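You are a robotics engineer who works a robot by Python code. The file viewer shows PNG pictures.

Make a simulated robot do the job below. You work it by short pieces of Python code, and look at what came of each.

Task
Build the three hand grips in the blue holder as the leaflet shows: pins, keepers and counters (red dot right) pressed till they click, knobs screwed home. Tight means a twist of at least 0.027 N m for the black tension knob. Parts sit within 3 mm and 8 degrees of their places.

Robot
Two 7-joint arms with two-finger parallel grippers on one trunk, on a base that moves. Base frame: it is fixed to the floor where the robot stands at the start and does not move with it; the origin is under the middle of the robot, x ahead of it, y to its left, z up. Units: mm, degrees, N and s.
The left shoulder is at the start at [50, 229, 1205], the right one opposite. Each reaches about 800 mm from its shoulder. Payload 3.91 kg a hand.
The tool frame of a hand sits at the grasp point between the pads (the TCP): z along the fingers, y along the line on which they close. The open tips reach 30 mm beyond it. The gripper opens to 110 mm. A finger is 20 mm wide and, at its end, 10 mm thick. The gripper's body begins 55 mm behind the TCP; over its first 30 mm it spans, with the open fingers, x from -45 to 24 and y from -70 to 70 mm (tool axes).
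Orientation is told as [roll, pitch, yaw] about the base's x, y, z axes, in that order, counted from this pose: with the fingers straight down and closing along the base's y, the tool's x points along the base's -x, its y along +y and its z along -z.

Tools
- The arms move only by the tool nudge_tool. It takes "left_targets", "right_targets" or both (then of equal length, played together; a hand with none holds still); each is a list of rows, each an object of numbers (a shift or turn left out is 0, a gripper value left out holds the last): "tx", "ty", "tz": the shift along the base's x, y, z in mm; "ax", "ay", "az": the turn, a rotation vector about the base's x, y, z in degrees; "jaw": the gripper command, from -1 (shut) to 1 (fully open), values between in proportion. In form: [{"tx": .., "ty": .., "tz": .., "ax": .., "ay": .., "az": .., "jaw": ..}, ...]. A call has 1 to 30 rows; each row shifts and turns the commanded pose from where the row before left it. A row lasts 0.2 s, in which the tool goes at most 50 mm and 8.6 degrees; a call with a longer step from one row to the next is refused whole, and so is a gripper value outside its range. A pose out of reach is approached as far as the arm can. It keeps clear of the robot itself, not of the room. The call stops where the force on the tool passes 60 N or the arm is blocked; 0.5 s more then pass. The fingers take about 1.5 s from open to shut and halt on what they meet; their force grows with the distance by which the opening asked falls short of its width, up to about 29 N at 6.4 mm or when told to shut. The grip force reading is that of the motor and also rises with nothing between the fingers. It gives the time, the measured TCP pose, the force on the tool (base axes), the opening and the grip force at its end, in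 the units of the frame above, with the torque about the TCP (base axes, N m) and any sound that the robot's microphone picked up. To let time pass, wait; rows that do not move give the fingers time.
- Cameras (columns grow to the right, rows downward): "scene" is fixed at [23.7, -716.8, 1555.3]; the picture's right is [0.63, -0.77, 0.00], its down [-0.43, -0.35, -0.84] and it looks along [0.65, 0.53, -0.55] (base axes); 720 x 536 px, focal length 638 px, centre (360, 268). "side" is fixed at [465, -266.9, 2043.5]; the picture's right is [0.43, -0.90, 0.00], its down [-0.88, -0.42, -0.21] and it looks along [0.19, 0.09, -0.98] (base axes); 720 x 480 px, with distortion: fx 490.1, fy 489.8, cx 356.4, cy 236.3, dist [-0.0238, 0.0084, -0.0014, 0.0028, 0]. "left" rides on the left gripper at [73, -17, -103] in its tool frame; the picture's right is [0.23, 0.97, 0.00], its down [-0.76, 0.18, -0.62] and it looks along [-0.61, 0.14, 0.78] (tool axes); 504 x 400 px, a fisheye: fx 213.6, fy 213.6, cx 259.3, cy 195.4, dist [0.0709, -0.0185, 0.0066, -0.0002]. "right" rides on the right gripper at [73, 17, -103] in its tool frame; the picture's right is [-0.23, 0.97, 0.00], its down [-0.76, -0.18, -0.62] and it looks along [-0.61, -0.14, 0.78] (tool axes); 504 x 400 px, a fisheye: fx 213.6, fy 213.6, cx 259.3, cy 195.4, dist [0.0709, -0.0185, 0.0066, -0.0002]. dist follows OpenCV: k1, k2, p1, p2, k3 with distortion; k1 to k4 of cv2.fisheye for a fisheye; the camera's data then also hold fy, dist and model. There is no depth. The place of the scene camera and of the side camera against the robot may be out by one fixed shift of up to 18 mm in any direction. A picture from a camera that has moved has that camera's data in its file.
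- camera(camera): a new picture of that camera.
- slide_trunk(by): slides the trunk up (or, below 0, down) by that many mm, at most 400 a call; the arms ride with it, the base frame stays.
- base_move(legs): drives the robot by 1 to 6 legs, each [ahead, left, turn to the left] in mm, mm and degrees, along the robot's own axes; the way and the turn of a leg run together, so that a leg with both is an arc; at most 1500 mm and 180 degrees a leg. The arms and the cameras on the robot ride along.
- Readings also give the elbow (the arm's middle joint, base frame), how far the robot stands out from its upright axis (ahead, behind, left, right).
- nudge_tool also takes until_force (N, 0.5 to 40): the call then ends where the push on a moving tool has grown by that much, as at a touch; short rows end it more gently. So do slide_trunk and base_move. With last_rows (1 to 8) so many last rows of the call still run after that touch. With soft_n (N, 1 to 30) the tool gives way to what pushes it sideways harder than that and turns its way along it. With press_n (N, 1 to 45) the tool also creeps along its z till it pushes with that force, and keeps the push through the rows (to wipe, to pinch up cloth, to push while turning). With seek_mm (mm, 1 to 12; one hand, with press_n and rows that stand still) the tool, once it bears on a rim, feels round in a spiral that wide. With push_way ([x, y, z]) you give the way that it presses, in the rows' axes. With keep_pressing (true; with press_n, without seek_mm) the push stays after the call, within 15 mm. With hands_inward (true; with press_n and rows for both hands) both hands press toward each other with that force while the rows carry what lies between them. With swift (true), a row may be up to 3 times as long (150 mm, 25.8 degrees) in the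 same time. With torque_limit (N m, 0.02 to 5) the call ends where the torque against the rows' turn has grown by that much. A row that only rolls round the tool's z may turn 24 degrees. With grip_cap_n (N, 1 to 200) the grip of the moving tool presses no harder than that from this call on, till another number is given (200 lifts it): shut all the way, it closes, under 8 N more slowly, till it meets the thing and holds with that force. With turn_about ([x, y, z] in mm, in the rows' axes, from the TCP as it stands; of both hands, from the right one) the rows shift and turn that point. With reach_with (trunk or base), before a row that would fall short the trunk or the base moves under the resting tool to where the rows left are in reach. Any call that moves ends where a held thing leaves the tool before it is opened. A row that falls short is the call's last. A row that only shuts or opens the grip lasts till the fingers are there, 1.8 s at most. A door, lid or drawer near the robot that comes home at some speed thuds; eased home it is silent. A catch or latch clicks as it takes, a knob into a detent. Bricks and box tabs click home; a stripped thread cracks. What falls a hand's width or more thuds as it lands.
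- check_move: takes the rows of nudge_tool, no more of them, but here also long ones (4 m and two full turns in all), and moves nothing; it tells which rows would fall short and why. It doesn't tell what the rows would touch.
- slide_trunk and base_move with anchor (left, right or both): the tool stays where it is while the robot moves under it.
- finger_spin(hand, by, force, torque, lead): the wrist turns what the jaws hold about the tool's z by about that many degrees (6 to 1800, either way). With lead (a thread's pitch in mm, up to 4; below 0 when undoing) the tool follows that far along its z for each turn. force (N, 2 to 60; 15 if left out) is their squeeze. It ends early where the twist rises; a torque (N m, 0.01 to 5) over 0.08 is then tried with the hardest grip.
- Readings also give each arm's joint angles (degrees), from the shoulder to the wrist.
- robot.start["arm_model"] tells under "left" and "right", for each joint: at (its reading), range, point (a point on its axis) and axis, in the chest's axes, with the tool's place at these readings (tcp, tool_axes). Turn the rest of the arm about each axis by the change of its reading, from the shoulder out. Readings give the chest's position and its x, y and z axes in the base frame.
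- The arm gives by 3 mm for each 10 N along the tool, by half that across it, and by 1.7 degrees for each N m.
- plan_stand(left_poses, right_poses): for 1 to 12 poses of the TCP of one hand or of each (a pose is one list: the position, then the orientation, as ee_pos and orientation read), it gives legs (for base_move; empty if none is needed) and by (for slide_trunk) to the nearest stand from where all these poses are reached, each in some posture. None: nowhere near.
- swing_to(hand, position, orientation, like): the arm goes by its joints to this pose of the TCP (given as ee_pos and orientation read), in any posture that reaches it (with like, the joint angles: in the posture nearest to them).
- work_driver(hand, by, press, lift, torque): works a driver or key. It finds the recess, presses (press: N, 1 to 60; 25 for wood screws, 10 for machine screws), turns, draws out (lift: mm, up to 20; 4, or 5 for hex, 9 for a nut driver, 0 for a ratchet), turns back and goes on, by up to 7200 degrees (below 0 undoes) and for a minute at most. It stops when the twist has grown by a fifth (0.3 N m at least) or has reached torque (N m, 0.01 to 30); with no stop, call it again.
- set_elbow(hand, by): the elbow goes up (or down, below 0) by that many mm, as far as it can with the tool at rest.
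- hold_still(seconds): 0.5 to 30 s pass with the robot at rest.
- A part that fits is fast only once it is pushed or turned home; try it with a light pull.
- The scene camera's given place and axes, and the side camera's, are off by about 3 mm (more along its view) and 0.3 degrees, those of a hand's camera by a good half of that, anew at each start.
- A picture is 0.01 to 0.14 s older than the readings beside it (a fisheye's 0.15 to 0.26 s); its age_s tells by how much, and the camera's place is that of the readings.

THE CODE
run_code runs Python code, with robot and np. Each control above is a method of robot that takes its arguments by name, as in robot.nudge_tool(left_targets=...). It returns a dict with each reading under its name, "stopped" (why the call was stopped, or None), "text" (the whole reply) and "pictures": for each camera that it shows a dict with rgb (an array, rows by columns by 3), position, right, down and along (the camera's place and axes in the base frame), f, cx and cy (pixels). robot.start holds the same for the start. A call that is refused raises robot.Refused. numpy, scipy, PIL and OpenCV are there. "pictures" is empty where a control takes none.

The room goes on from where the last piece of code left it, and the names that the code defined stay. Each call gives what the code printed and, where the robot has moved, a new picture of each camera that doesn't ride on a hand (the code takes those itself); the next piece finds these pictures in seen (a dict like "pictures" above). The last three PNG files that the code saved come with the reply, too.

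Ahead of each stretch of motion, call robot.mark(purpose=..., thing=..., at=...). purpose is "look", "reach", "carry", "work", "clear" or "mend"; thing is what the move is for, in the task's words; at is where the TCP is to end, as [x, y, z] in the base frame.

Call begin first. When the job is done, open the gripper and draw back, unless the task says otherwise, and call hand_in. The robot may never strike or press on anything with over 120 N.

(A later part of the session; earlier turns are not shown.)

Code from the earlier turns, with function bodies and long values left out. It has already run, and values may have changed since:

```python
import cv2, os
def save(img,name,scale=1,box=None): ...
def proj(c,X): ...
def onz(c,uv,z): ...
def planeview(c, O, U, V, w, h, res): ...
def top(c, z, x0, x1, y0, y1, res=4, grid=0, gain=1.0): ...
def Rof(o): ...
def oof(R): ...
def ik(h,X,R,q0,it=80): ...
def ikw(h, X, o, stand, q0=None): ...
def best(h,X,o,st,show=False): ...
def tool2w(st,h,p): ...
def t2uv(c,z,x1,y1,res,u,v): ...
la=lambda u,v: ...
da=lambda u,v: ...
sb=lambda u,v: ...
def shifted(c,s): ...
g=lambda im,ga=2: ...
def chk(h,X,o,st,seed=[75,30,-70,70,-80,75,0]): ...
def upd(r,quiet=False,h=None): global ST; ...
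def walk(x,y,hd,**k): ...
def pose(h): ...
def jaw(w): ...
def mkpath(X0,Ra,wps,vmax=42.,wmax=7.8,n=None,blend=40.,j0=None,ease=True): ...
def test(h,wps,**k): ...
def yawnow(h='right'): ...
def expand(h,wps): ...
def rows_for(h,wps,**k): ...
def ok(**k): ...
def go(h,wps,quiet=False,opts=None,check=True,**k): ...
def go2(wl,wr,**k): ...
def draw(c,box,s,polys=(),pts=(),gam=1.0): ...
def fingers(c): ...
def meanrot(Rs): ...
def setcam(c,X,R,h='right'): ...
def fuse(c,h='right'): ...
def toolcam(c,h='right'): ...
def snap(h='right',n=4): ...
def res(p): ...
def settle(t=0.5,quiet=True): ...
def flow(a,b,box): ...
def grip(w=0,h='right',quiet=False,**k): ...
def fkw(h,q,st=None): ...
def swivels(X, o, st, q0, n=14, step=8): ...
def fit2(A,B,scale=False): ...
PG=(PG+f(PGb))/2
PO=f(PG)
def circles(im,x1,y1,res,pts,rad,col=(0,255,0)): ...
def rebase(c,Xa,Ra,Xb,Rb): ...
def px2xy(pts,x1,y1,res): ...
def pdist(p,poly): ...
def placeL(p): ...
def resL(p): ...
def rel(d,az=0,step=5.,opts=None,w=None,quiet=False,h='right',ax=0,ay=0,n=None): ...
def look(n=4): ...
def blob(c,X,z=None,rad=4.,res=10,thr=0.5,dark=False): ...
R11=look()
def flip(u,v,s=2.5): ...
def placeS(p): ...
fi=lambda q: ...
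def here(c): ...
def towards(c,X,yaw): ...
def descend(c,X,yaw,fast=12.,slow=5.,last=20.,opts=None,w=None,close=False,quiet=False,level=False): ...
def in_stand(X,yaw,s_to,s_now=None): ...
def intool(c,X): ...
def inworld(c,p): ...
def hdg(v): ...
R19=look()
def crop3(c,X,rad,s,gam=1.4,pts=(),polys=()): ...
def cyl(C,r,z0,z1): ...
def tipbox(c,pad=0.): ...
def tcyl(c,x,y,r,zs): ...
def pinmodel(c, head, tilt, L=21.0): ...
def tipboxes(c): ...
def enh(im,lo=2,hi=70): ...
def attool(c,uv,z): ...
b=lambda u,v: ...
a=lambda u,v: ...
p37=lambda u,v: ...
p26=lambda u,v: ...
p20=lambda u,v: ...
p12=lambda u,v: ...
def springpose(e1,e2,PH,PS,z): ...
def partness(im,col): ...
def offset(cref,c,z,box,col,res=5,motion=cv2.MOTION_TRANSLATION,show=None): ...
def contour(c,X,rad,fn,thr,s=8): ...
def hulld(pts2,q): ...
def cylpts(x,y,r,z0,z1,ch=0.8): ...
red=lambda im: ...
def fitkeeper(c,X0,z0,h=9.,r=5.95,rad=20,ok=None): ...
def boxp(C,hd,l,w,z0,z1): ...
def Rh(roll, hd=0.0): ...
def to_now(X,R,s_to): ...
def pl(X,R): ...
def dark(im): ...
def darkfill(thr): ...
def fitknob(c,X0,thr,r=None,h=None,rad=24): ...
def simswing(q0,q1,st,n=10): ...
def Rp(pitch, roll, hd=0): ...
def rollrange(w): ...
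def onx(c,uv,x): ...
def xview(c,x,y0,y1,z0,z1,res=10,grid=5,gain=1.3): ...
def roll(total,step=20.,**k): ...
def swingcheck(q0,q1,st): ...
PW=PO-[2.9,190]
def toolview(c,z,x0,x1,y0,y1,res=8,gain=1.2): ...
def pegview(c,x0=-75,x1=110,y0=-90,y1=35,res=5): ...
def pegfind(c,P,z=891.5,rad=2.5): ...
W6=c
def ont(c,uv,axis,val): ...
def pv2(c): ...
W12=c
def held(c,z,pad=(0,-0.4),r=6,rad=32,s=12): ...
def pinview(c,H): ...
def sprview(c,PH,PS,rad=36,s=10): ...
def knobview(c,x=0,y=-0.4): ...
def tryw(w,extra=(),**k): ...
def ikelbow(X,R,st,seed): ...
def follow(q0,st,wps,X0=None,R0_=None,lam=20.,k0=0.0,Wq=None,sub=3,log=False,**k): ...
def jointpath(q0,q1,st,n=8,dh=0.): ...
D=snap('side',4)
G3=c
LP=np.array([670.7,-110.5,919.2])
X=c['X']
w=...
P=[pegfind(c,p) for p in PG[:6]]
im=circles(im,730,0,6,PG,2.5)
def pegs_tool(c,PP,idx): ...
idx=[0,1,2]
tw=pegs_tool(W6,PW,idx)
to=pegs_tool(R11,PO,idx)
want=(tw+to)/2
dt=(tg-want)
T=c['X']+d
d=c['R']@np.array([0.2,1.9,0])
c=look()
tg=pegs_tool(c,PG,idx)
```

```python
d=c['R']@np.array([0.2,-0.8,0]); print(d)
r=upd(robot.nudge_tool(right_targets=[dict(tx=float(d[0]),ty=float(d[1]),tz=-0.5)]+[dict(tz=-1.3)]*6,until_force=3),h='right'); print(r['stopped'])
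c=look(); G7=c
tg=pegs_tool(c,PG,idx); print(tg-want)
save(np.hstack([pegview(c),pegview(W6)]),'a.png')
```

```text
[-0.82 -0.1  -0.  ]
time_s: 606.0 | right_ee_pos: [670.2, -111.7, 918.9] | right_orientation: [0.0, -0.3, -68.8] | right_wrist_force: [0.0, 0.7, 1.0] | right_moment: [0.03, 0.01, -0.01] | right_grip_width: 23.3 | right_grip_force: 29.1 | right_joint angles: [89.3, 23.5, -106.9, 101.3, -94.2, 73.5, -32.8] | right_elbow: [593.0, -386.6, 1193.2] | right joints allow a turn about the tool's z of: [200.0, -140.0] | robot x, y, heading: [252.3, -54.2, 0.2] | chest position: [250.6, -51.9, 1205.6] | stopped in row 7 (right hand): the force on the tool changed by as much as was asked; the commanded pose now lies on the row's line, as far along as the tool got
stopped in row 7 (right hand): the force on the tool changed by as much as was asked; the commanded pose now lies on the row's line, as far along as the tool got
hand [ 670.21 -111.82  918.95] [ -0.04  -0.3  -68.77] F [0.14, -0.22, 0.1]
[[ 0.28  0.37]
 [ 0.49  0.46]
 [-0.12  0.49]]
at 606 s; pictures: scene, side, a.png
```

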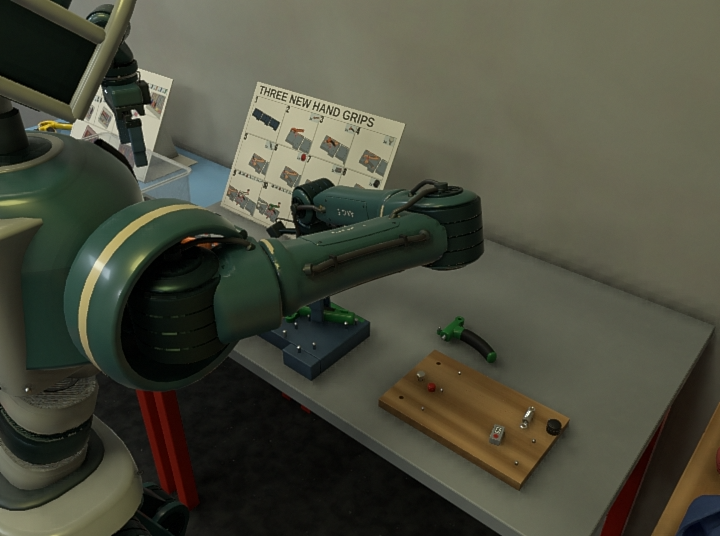

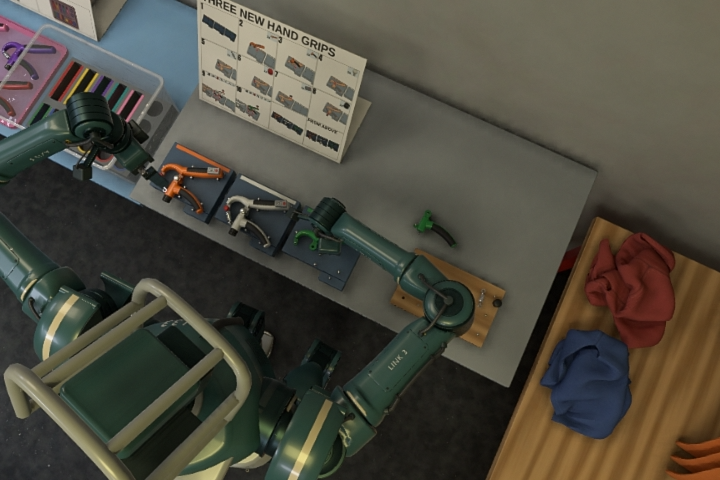

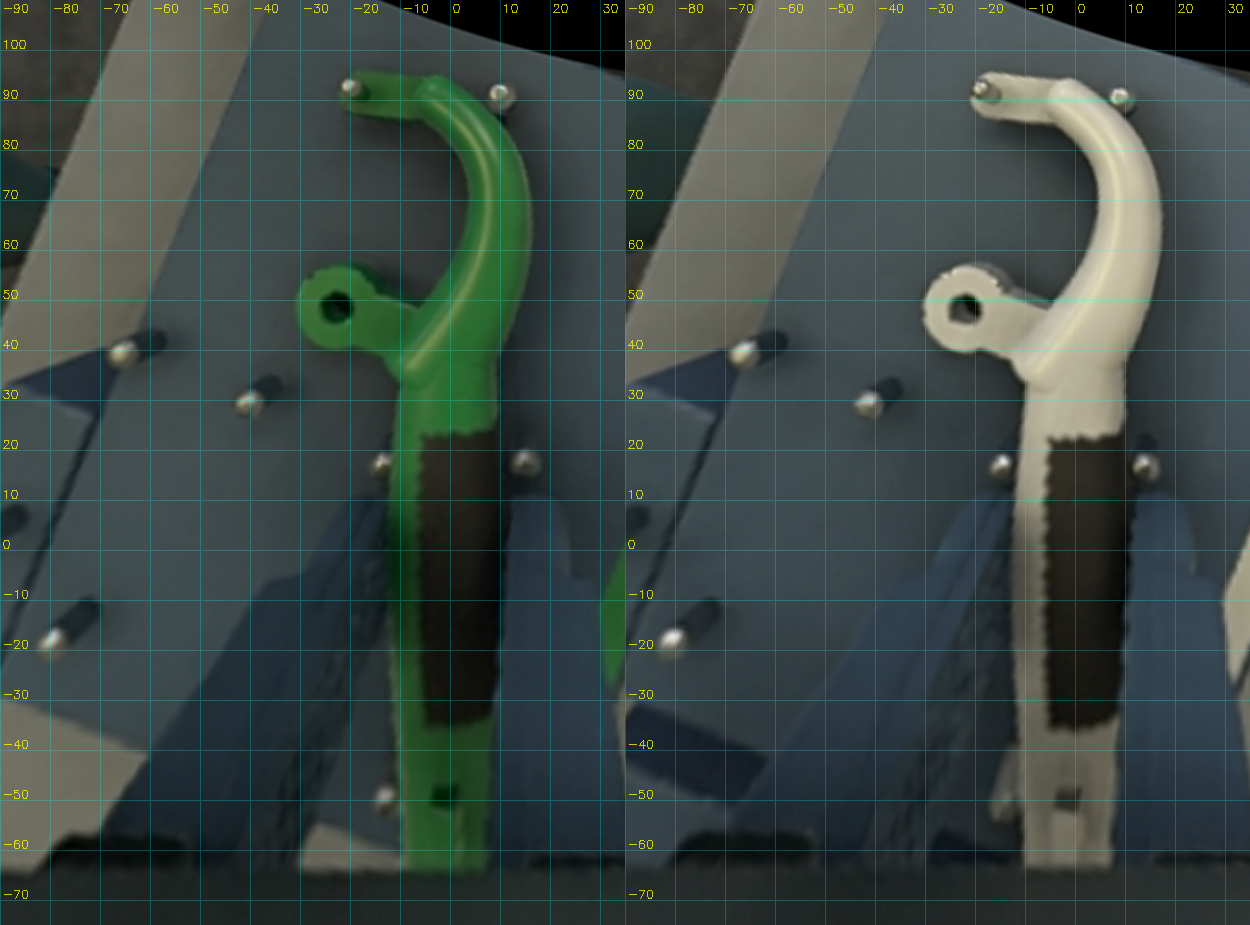

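```python
d=c['R']@np.array([0.1,0.9,0])
r=upd(robot.nudge_tool(right_targets=[dict(tx=float(d[0]),ty=float(d[1])),dict(tz=0.),dict(jaw=jaw(32))]),h='right'); print(r['stopped'])
c=look(); G8=c
save(np.hstack([pegview(c),pegview(W6)]),'a.png')
im=top(D,860,760,860,-400,-260,res=8,grid=10,gain=1.3); save(im,'b.png')
```

```text
time_s: 607.3 | right_ee_pos: [670.8, -110.6, 918.2] | right_orientation: [0.0, -0.3, -68.8] | right_wrist_force: [0.7, -0.4, -0.5] | right_mean force: [-0.23, -0.3, 0.19] | right_moment: [-0.03, 0.01, 0.01] | right_grip_width: 31.8 | right_grip_force: 0.1 | right_joint angles: [89.3, 23.2, -106.8, 101.1, -94.1, 73.6, -32.8] | right_elbow: [591.8, -386.3, 1196.2] | right joints allow a turn about the tool's z of: [200.0, -140.0] | robot x, y, heading: [252.3, -54.2, 0.2] | chest position: [250.7, -51.9, 1205.6]
None
hand [ 670.5  -110.26  918.54] [ -0.03  -0.29 -68.8 ] F [0.19, -0.17, -0.26]
at 608 s; pictures: scene, side, a.png, b.png
```

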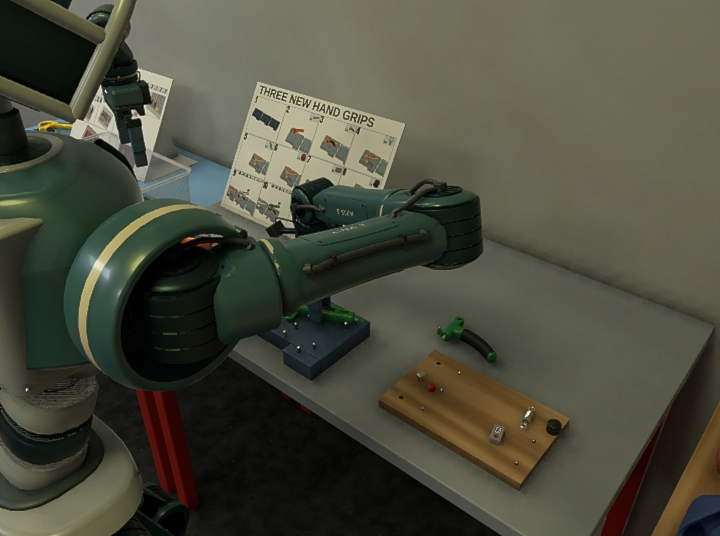

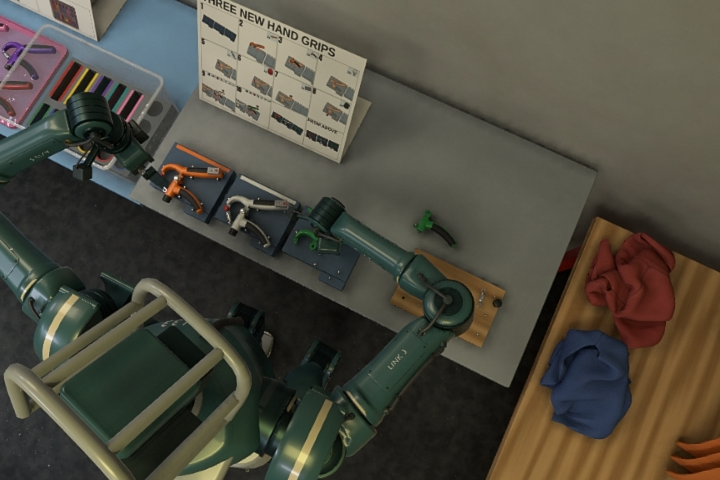

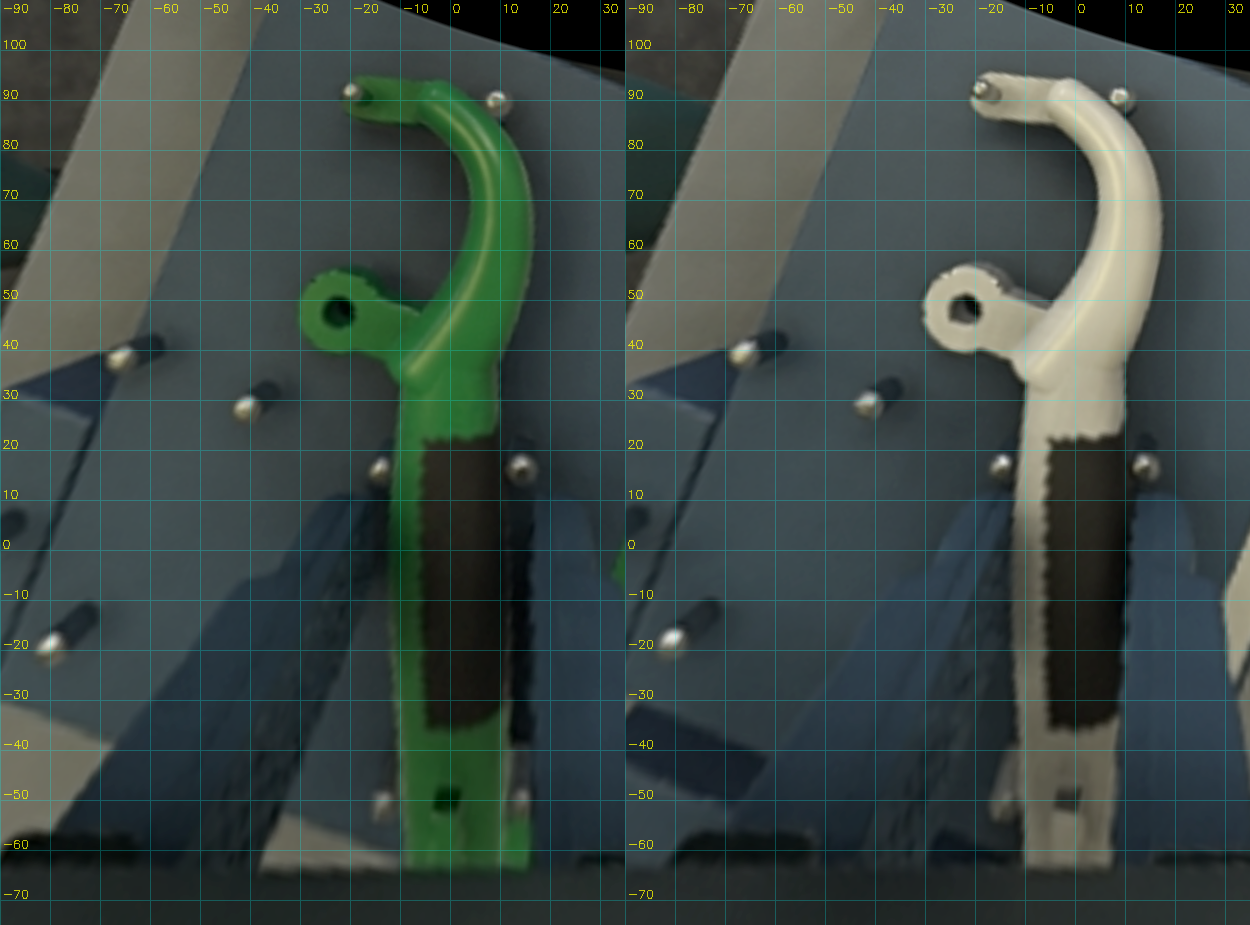

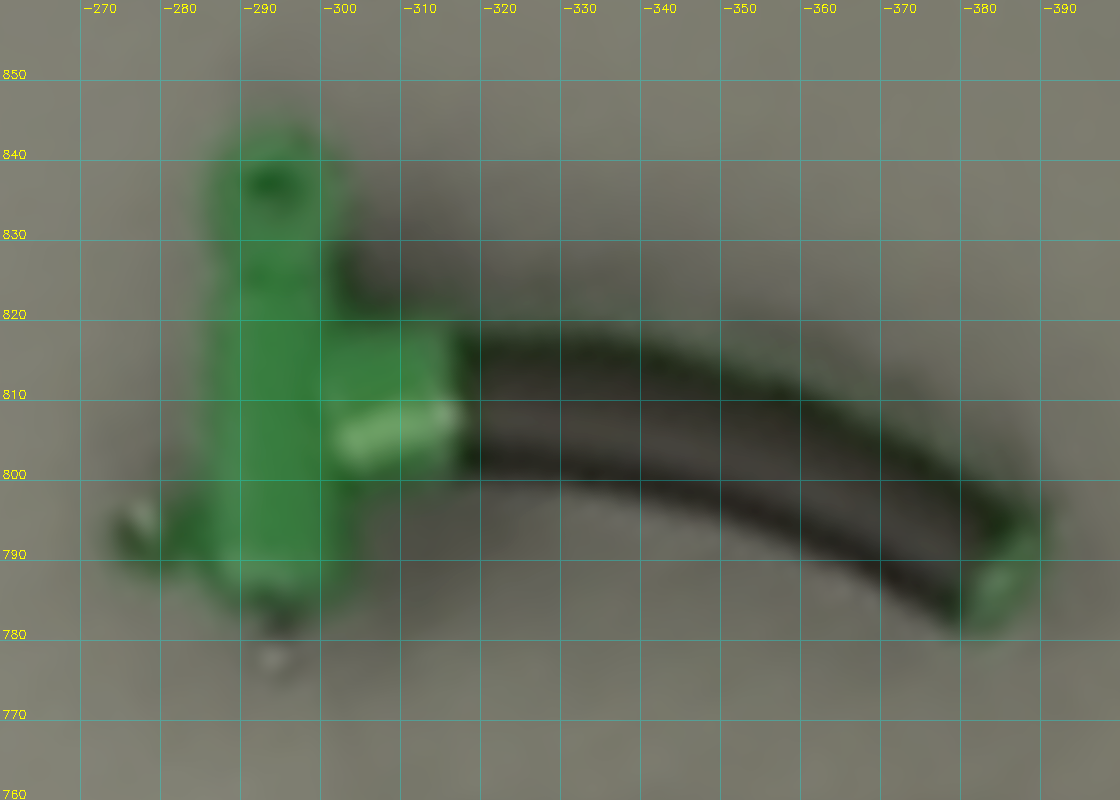

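```python
EG=inworld(c,[47.6,-22.2,c['X'][2]-891.5]); print('long eye',EG)
X=c['X']
robot.mark(purpose='clear',thing='green long handle',at=[float(X[0]),float(X[1]),955.])
robot.mark(purpose='reach',thing='green short handle',at=[806.,-338.,885.])
w=[([X[0],X[1],962],[0,0,-68.8]),([790,-310,962],[0,0,-103],35),([806,-338.5,928],[0,0,-105],35)]
r=go('right',w,vmax=36,blend=25)
c=look(); G9=c
save(toolview(c,c['X'][2]-866,-60,90,-45,45,6),'a.png')
```

```text
long eye [632.62 -74.04 891.27]
time_s: 610.3 | right_ee_pos: [805.9, -340.5, 926.6] | right_orientation: [0.1, 0.4, -105.1] | right_wrist_force: [-0.3, -0.1, -0.5] | right_moment: [0.01, 0.02, 0.01] | right_grip_width: 34.7 | right_grip_force: 0.0 | right_joint angles: [90.2, 41.3, -106.4, 72.7, -84.7, 74.3, -44.4] | right_elbow: [545.6, -472.3, 1196.4] | right joints allow a turn about the tool's z of: [220.0, -120.0] | robot x, y, heading: [252.3, -54.2, 0.2] | chest position: [250.7, -52.4, 1200.7]
hand [ 805.71 -340.47  926.55] [   0.06    0.38 -105.05] F [-0.09, 0.06, 0.02]
at 611 s; pictures: scene, side, a.png
```

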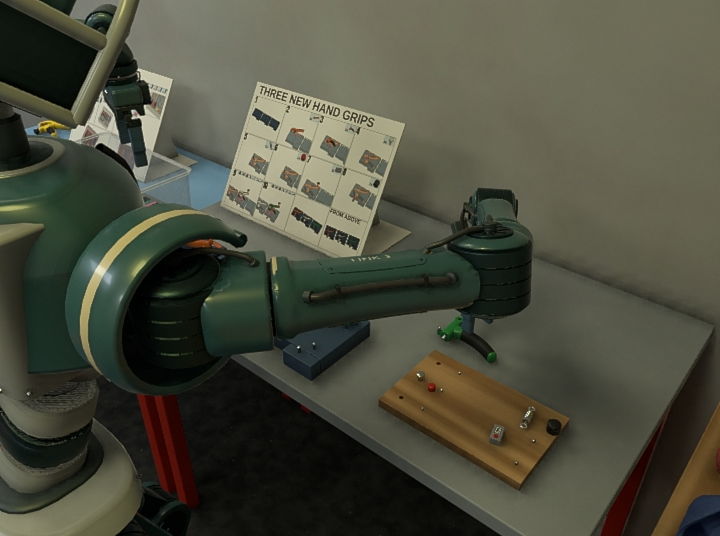

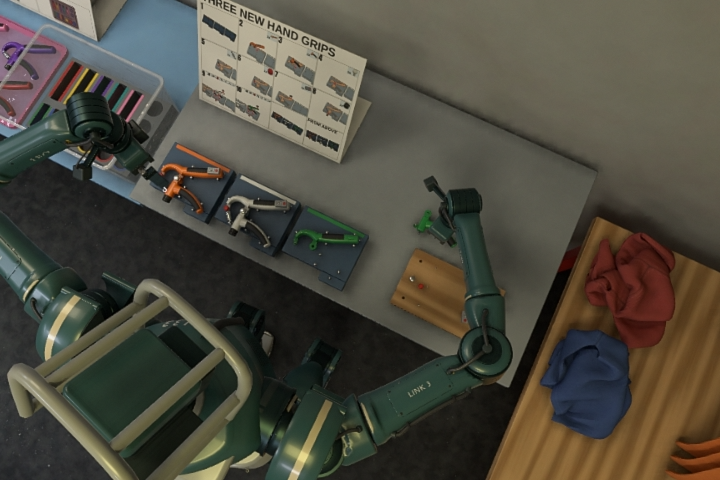

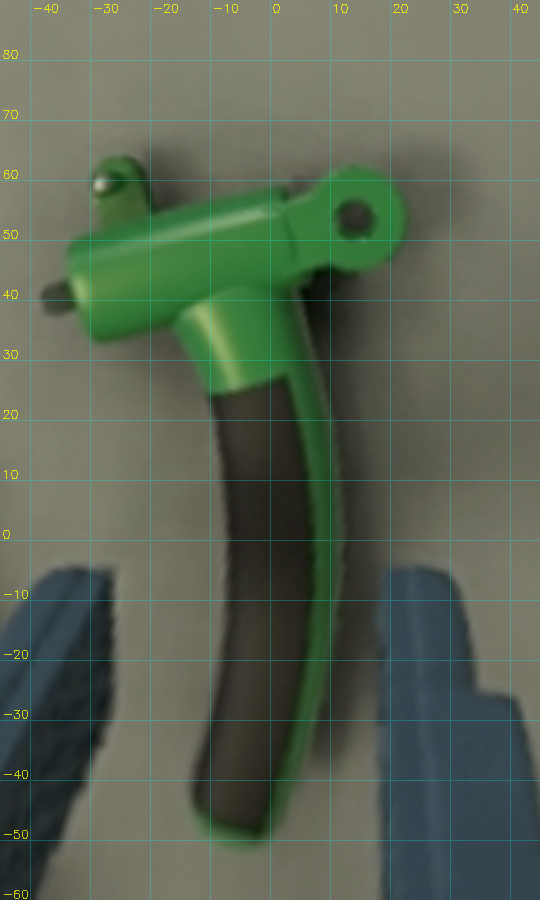

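```python
zt=c['X'][2]-866
eye=onz(c,proj(c,inworld(c,[53.6,14.0,zt])),870.4); post=onz(c,proj(c,inworld(c,[59.2,-28.4,zt])),868)
yaw=hdg(post-eye)-155.6-105; R=Rof([0,0,yaw]); GP=eye-R@[53,14.6,0]; GP[2]=885
print(eye,post,yaw,GP)
# predicted view from that grasp
cc=dict(c); 
O=GP+R@np.array([90,-45,GP[2]-866]); im=planeview(c,O,R[:,1],-R[:,0],90,150,6); im=np.ascontiguousarray(g(im,1.2))
for x in range(-60,90,10): cv2.line(im,(0,(90-x)*6),(540,(90-x)*6),(0,200,200),1)
for y in range(-40,45,10): cv2.line(im,((y+45)*6,0),((y+45)*6,900),(0,200,200),1)
save(np.hstack([im,toolview(W12,W12['X'][2]-898,-60,90,-45,45,6)]),'a.png')
print(W12['X'],oof(W12['R']),R19['X'],oof(R19['R']))
```

```text
[ 833.48 -291.57  870.4 ] [ 794.29 -275.55  868.  ] -102.82111166088595 [ 807.48 -340.01  885.  ]
[607.54  68.56 918.44] [  -0.17   -0.03 -105.96] [609.49 258.96 915.83] [  -0.09    0.06 -104.97]
at 611 s; pictures: a.png
```

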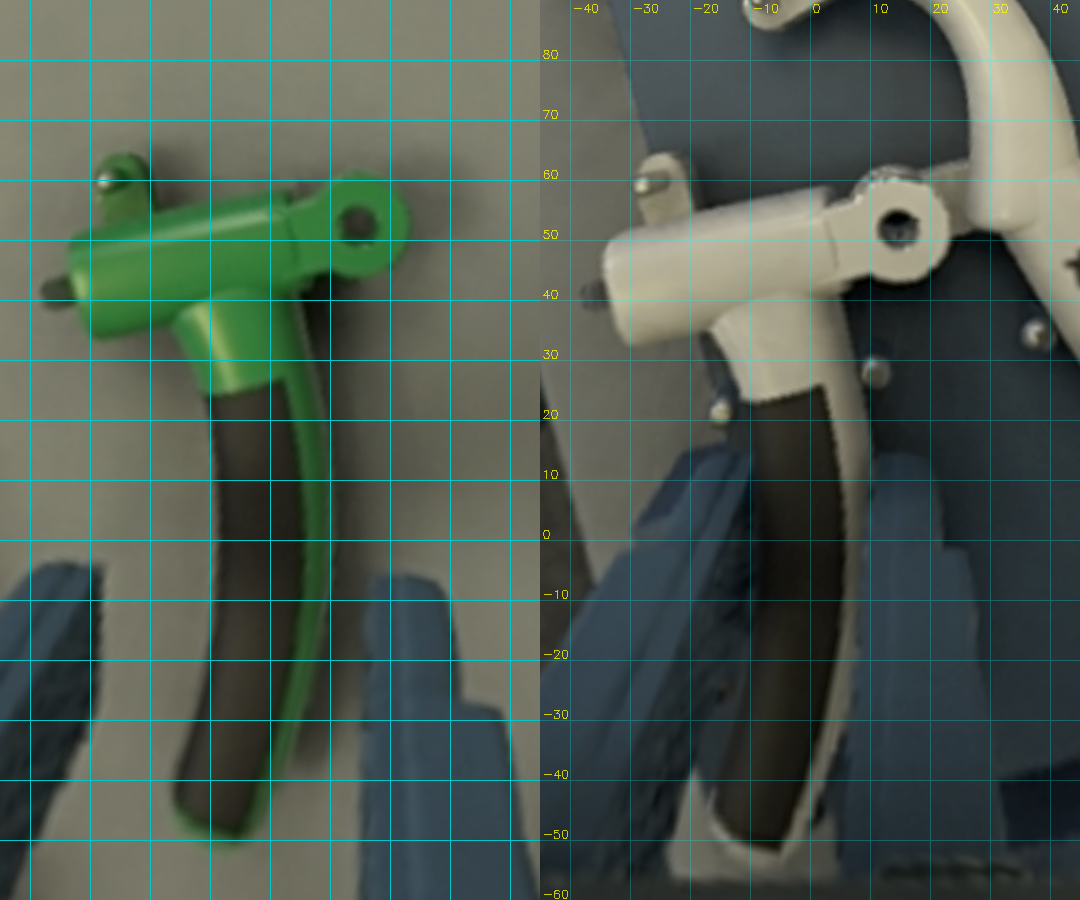

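```python
r=descend(c,GP+[0.1,0,0.3],yaw+0.3,fast=12,slow=6,last=12)
c=snap(); print(c['X'],oof(c['R']))
r=grip(0)
c=look(); G10=c
save(np.hstack([toolview(c,c['X'][2]-866,-60,90,-45,45,6),toolview(W12,W12['X'][2]-898,-60,90,-45,45,6)]),'a.png')
```

```text
time_s: 612.2 | right_ee_pos: [807.3, -339.5, 887.2] | right_orientation: [0.2, 0.3, -102.6] | right_wrist_force: [-0.7, -0.1, -0.2] | right_moment: [-0.01, 0.01, -0.01] | right_grip_width: 34.7 | right_grip_force: 0.0 | right_joint angles: [85.8, 39.4, -106.8, 69.7, -86.1, 70.3, -47.4] | right_elbow: [550.1, -463.5, 1176.9] | right joints allow a turn about the tool's z of: [220.0, -120.0] | robot x, y, heading: [252.3, -54.2, 0.2] | chest position: [250.7, -52.4, 1200.7]
[ 806.66 -339.27  886.89] [   0.13    0.3  -102.62]
time_s: 612.9 | right_ee_pos: [807.2, -339.5, 887.1] | right_orientation: [0.2, 0.3, -102.6] | right_wrist_force: [0.1, -0.3, 0.9] | right_mean force: [-0.01, 0.2, 0.09] | right_moment: [0.02, 0.01, -0.01] | right_grip_width: 19.5 | right_grip_force: 29.0 | right_joint angles: [85.8, 39.4, -106.8, 69.7, -86.1, 70.3, -47.4] | right_elbow: [550.1, -463.5, 1176.9] | right joints allow a turn about the tool's z of: [220.0, -120.0] | robot x, y, heading: [252.3, -54.2, 0.2] | chest position: [250.8, -52.4, 1200.7]
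hand [ 806.51 -339.37  886.79] [   0.13    0.3  -102.62] F [0.04, 0.12, -0.15]
at 613 s; pictures: scene, side, a.png
```

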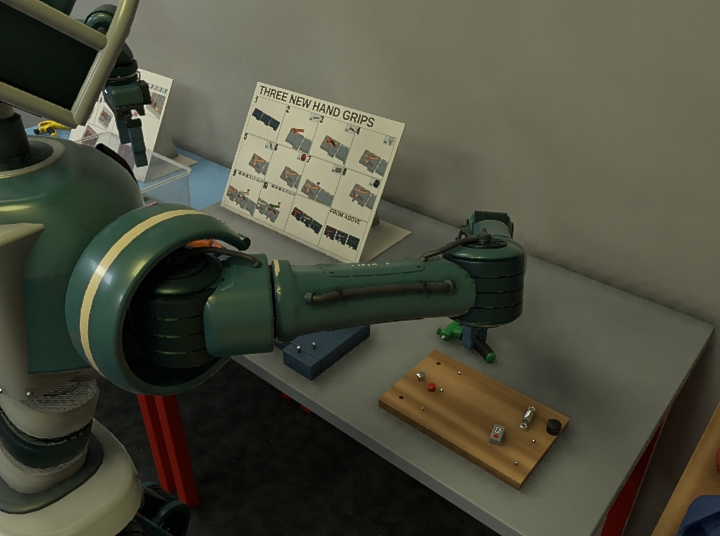

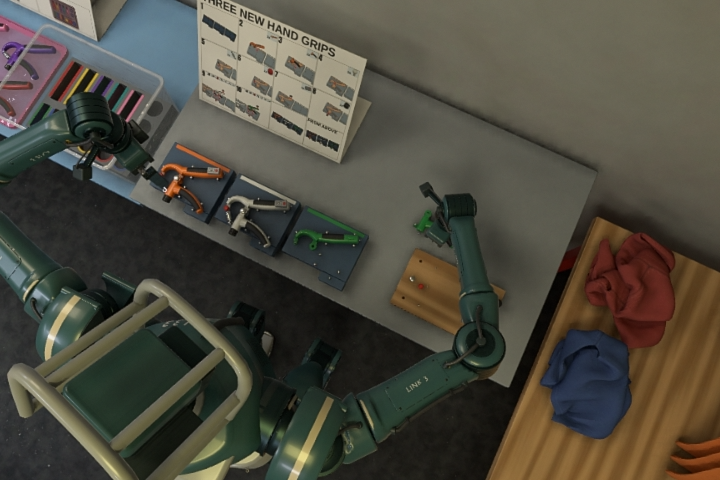

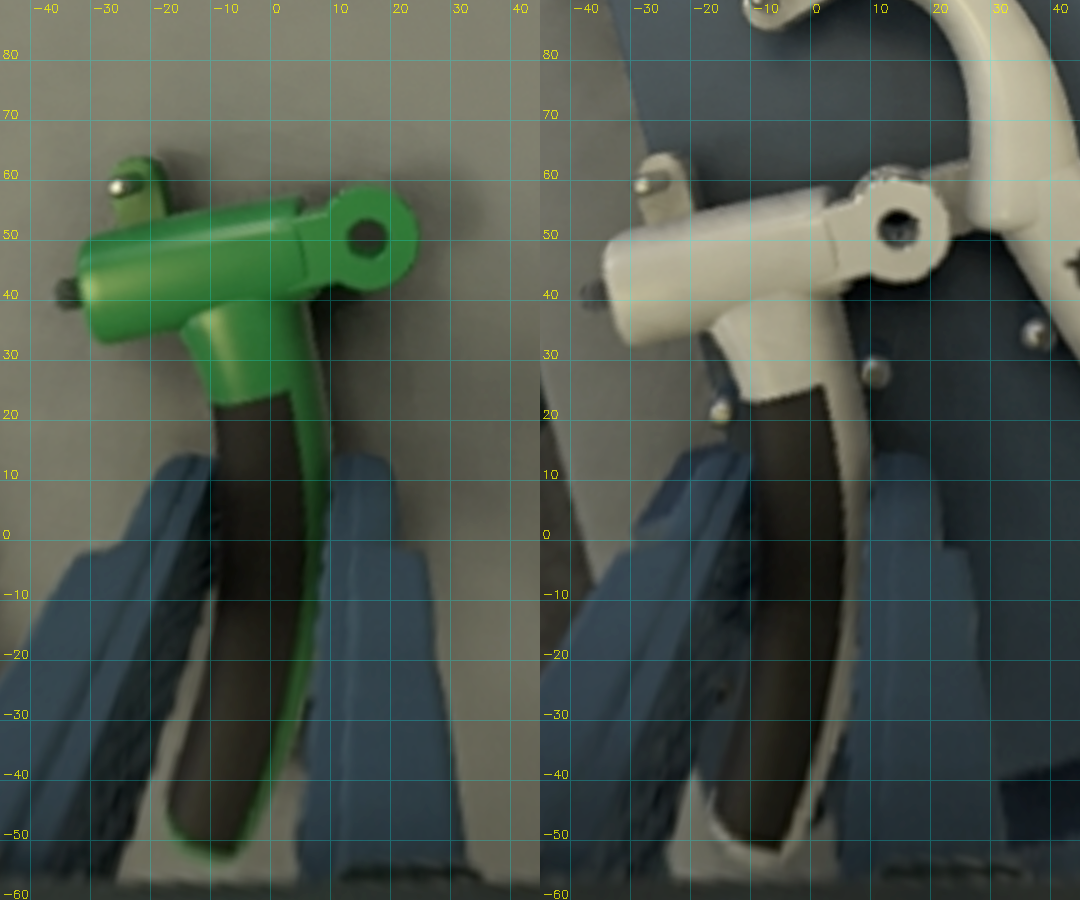

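```python
ES=np.array([51.2,16.2,886.8-870.4])
R=Rof([0,0,-104.0]); SPG=EG-R@ES; SPG[2]=918.8; print(SPG)
robot.mark(purpose='carry',thing='green short handle',at=[float(v) for v in SPG])
X=c['X']
w=[([X[0],X[1],925],[0,0,-102.6]),([X[0]-25,X[1]+28,966],[0,0,-102.8]),([SPG[0]+14,SPG[1]-16,968],[0,0,-104]),([SPG[0],SPG[1],945],[0,0,-104])]
r=go('right',w,vmax=32)
c=look(); G11=c
save(np.hstack([toolview(c,20.8,-60,90,-45,45,6),toolview(G10,20.8,-60,90,-45,45,6)]),'a.png')
P=[pegfind(c,p) for p in PG[[0,1,2,6,7,8,9]]]
print(np.round(np.array(P)[:,:2]-PG[[0,1,2,6,7,8,9]],1))
im=top(c,891.5,560,700,-170,0,res=6,grid=10,gain=1.3); im=circles(im,700,0,6,PG,2.5); im=circles(im,700,0,6,[EG],8.3)
save(im,'b.png')
print(offset(G8,c,893,(610,690,-70,-15),'green'))
```

```text
[ 604.52 -119.8   918.8 ]
time_s: 616.5 | right_ee_pos: [604.2, -118.4, 942.9] | right_orientation: [0.0, 0.0, -104.2] | right_wrist_force: [1.0, -0.2, -0.8] | right_moment: [-0.01, 0.03, 0.0] | right_grip_width: 19.5 | right_grip_force: 28.8 | right_joint angles: [94.0, 27.4, -107.2, 117.5, -94.0, 74.8, 14.2] | right_elbow: [582.6, -409.6, 1210.8] | right joints allow a turn about the tool's z of: [160.0, -180.0] | robot x, y, heading: [252.3, -54.2, 0.2] | chest position: [250.8, -52.5, 1200.7]
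hand [ 603.96 -118.2   943.45] [  -0.01    0.   -104.18] F [-0.4, 0.15, -0.34]
[[ 0.   1.6]
 [-0.8  1.6]
 [-0.9  2.3]
 [-1.   2.2]
 [ 2.2 -1.1]
 [-2.4 -0.6]
 [-1.6  1.5]]
(array([-0.53,  0.3 ], dtype=float32), 0.96)
at 617 s; pictures: scene, side, a.png, b.png
```

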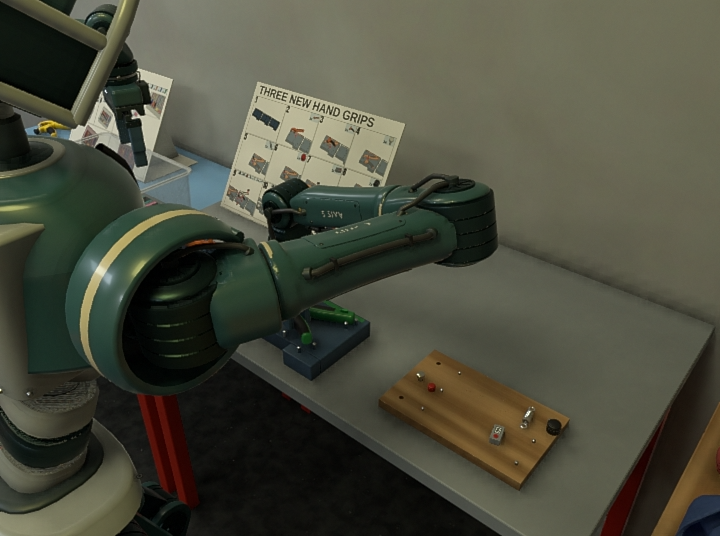

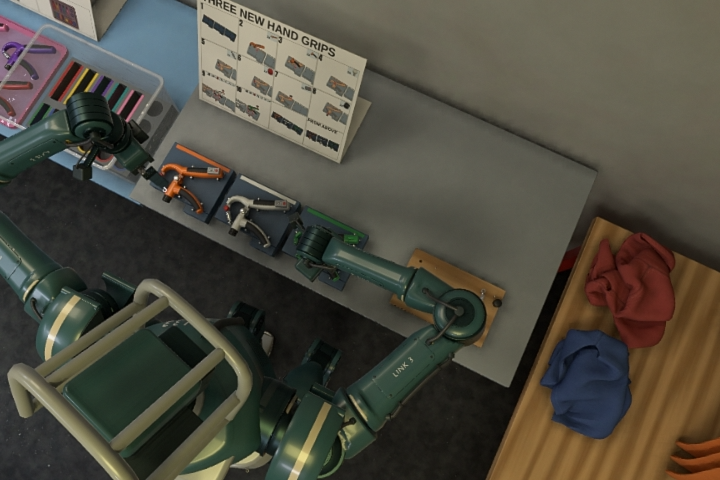

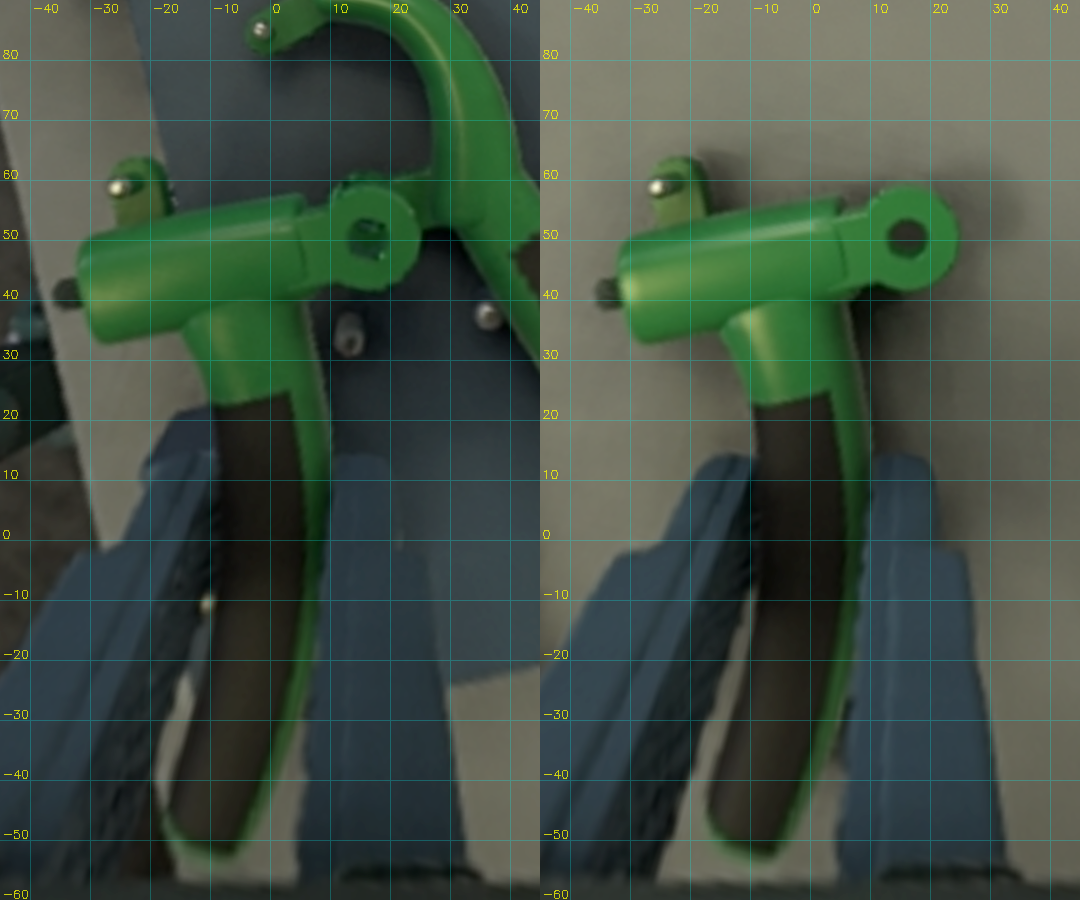

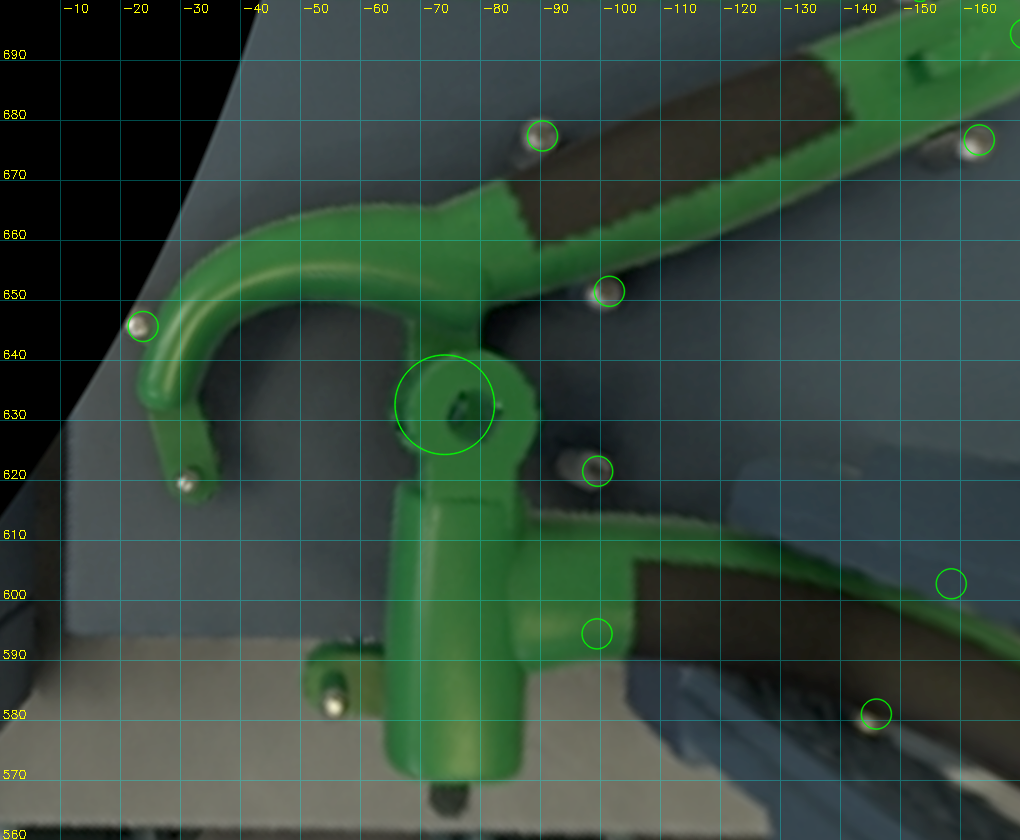

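```python
r=upd(robot.nudge_tool(right_targets=[dict(tx=-0.3,ty=-0.2,tz=-5.),dict(tz=-5.),dict(tz=-3.5)],until_force=3),h='right')
c=look(); G12=c
o,cc=offset(G8,c,893,(610,690,-70,-15),'green'); E2=EG[:2]+o; print('lower eye',E2,'held eye',inworld(c,ES))
for i in (6,7,9): print(i,intool(c,pegfind(c,PG[i]))[:2],intool(W12,pegfind(W12,PW[i]))[:2])
save(np.hstack([pv2(c),pv2(W12)]),'a.png')
```

```text
time_s: 618.1 | right_ee_pos: [604.0, -118.9, 931.6] | right_orientation: [0.0, 0.0, -104.2] | right_wrist_force: [-0.8, 0.5, -0.6] | right_moment: [-0.01, -0.02, -0.02] | right_grip_width: 19.5 | right_grip_force: 29.4 | right_joint angles: [92.5, 27.1, -108.1, 116.7, -95.7, 73.9, 14.1] | right_elbow: [585.7, -406.2, 1206.2] | right joints allow a turn about the tool's z of: [160.0, -180.0] | robot x, y, heading: [252.3, -54.2, 0.2] | chest position: [250.8, -52.4, 1200.6]
hand [ 604.58 -119.16  931.35] [  -0.01   -0.   -104.14] F [0.43, 0.02, -0.37]
lower eye [631.85 -74.18] held eye [632.79 -73.47 914.95]
6 [23.86 10.25] [26.98  9.75]
7 [ 16.83 -16.02] [ 18.96 -16.98]
9 [-34.12 -16.67] [-28.46 -17.53]
at 619 s; pictures: scene, side, a.png
```

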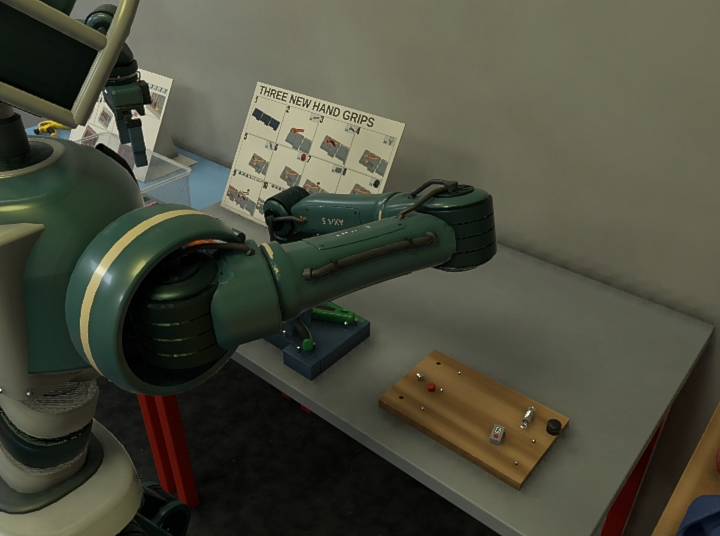

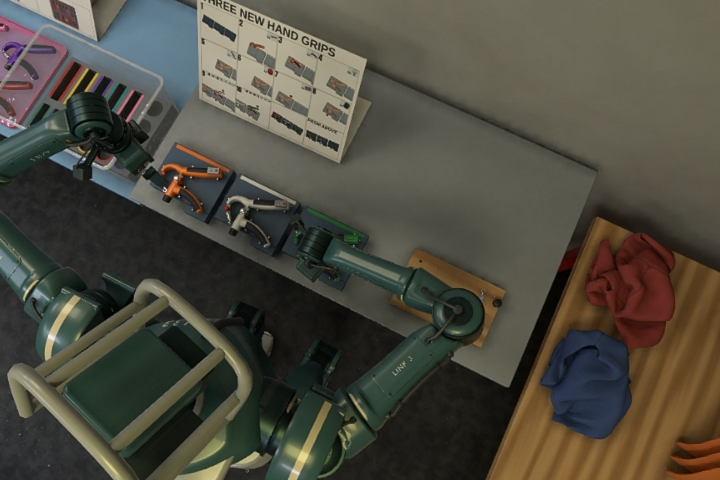

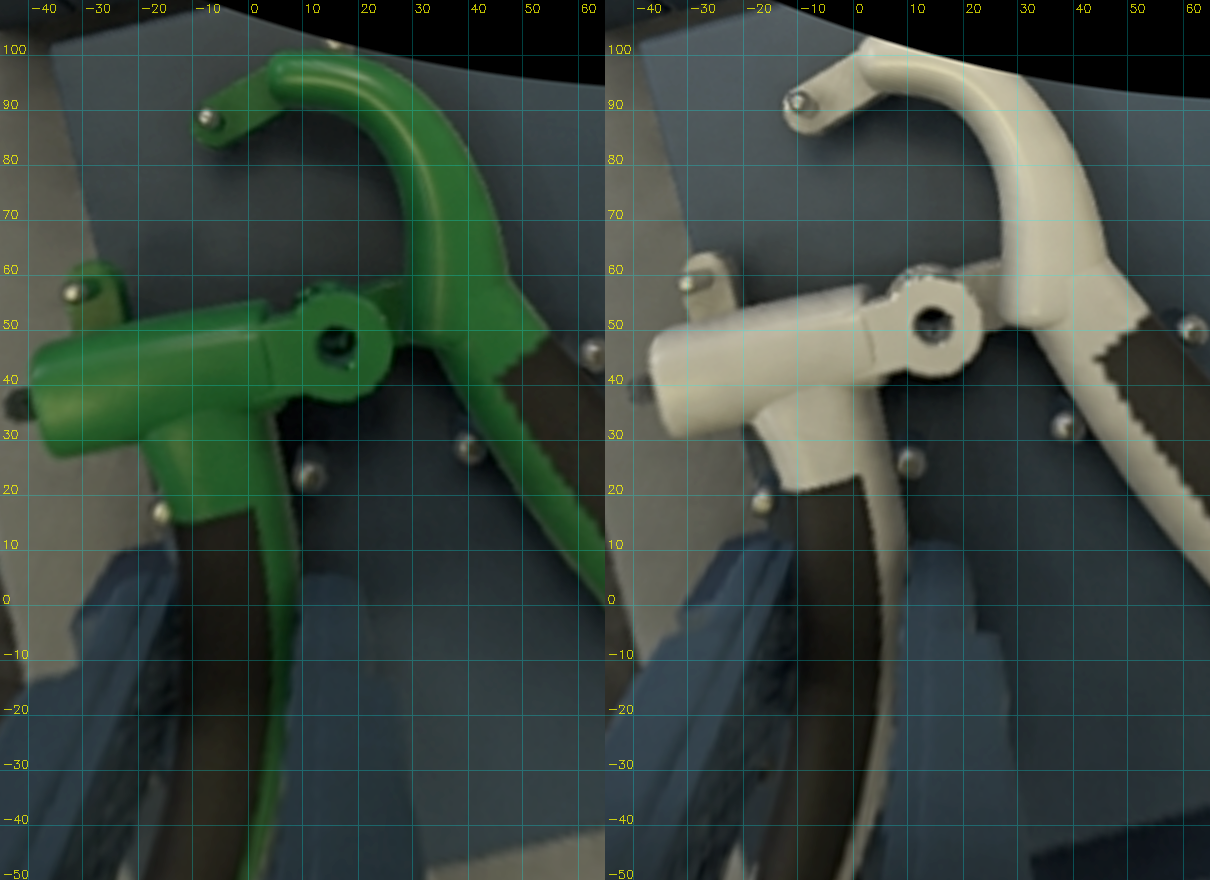

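```python
r=upd(robot.nudge_tool(right_targets=[dict(tx=-0.6,ty=-0.8,tz=-1.5)]+[dict(tz=-2.)]*7,until_force=3),h='right'); print(r['stopped'])
c=look(); G13=c
o,cc=offset(G8,c,893,(610,690,-70,-15),'green'); E2=EG[:2]+o; print('lower eye',E2,'held eye',inworld(c,ES))
save(np.hstack([pv2(c),pv2(W12)]),'a.png')
```

```text
time_s: 620.8 | right_ee_pos: [606.0, -118.7, 918.8] | right_orientation: [0.0, 0.0, -104.2] | right_wrist_force: [0.2, 0.5, -0.1] | right_moment: [0.02, -0.02, 0.01] | right_grip_width: 19.5 | right_grip_force: 29.4 | right_joint angles: [91.2, 27.0, -109.0, 116.3, -97.5, 73.0, 14.3] | right_elbow: [585.6, -405.4, 1196.7] | right joints allow a turn about the tool's z of: [160.0, -180.0] | robot x, y, heading: [252.3, -54.2, 0.2] | chest position: [250.8, -52.4, 1200.6] | stopped in row 8 (right hand): the force on the tool changed by as much as was asked; the commanded pose now lies on the row's line, as far along as the tool got
stopped in row 8 (right hand): the force on the tool changed by as much as was asked; the commanded pose now lies on the row's line, as far along as the tool got
hand [ 604.89 -119.35  919.52] [   0.14    0.01 -104.09] F [1.02, -1.24, 0.44]
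lower eye [632.83 -73.93] held eye [633.11 -73.64 903.17]
at 621 s; pictures: scene, side, a.png
```

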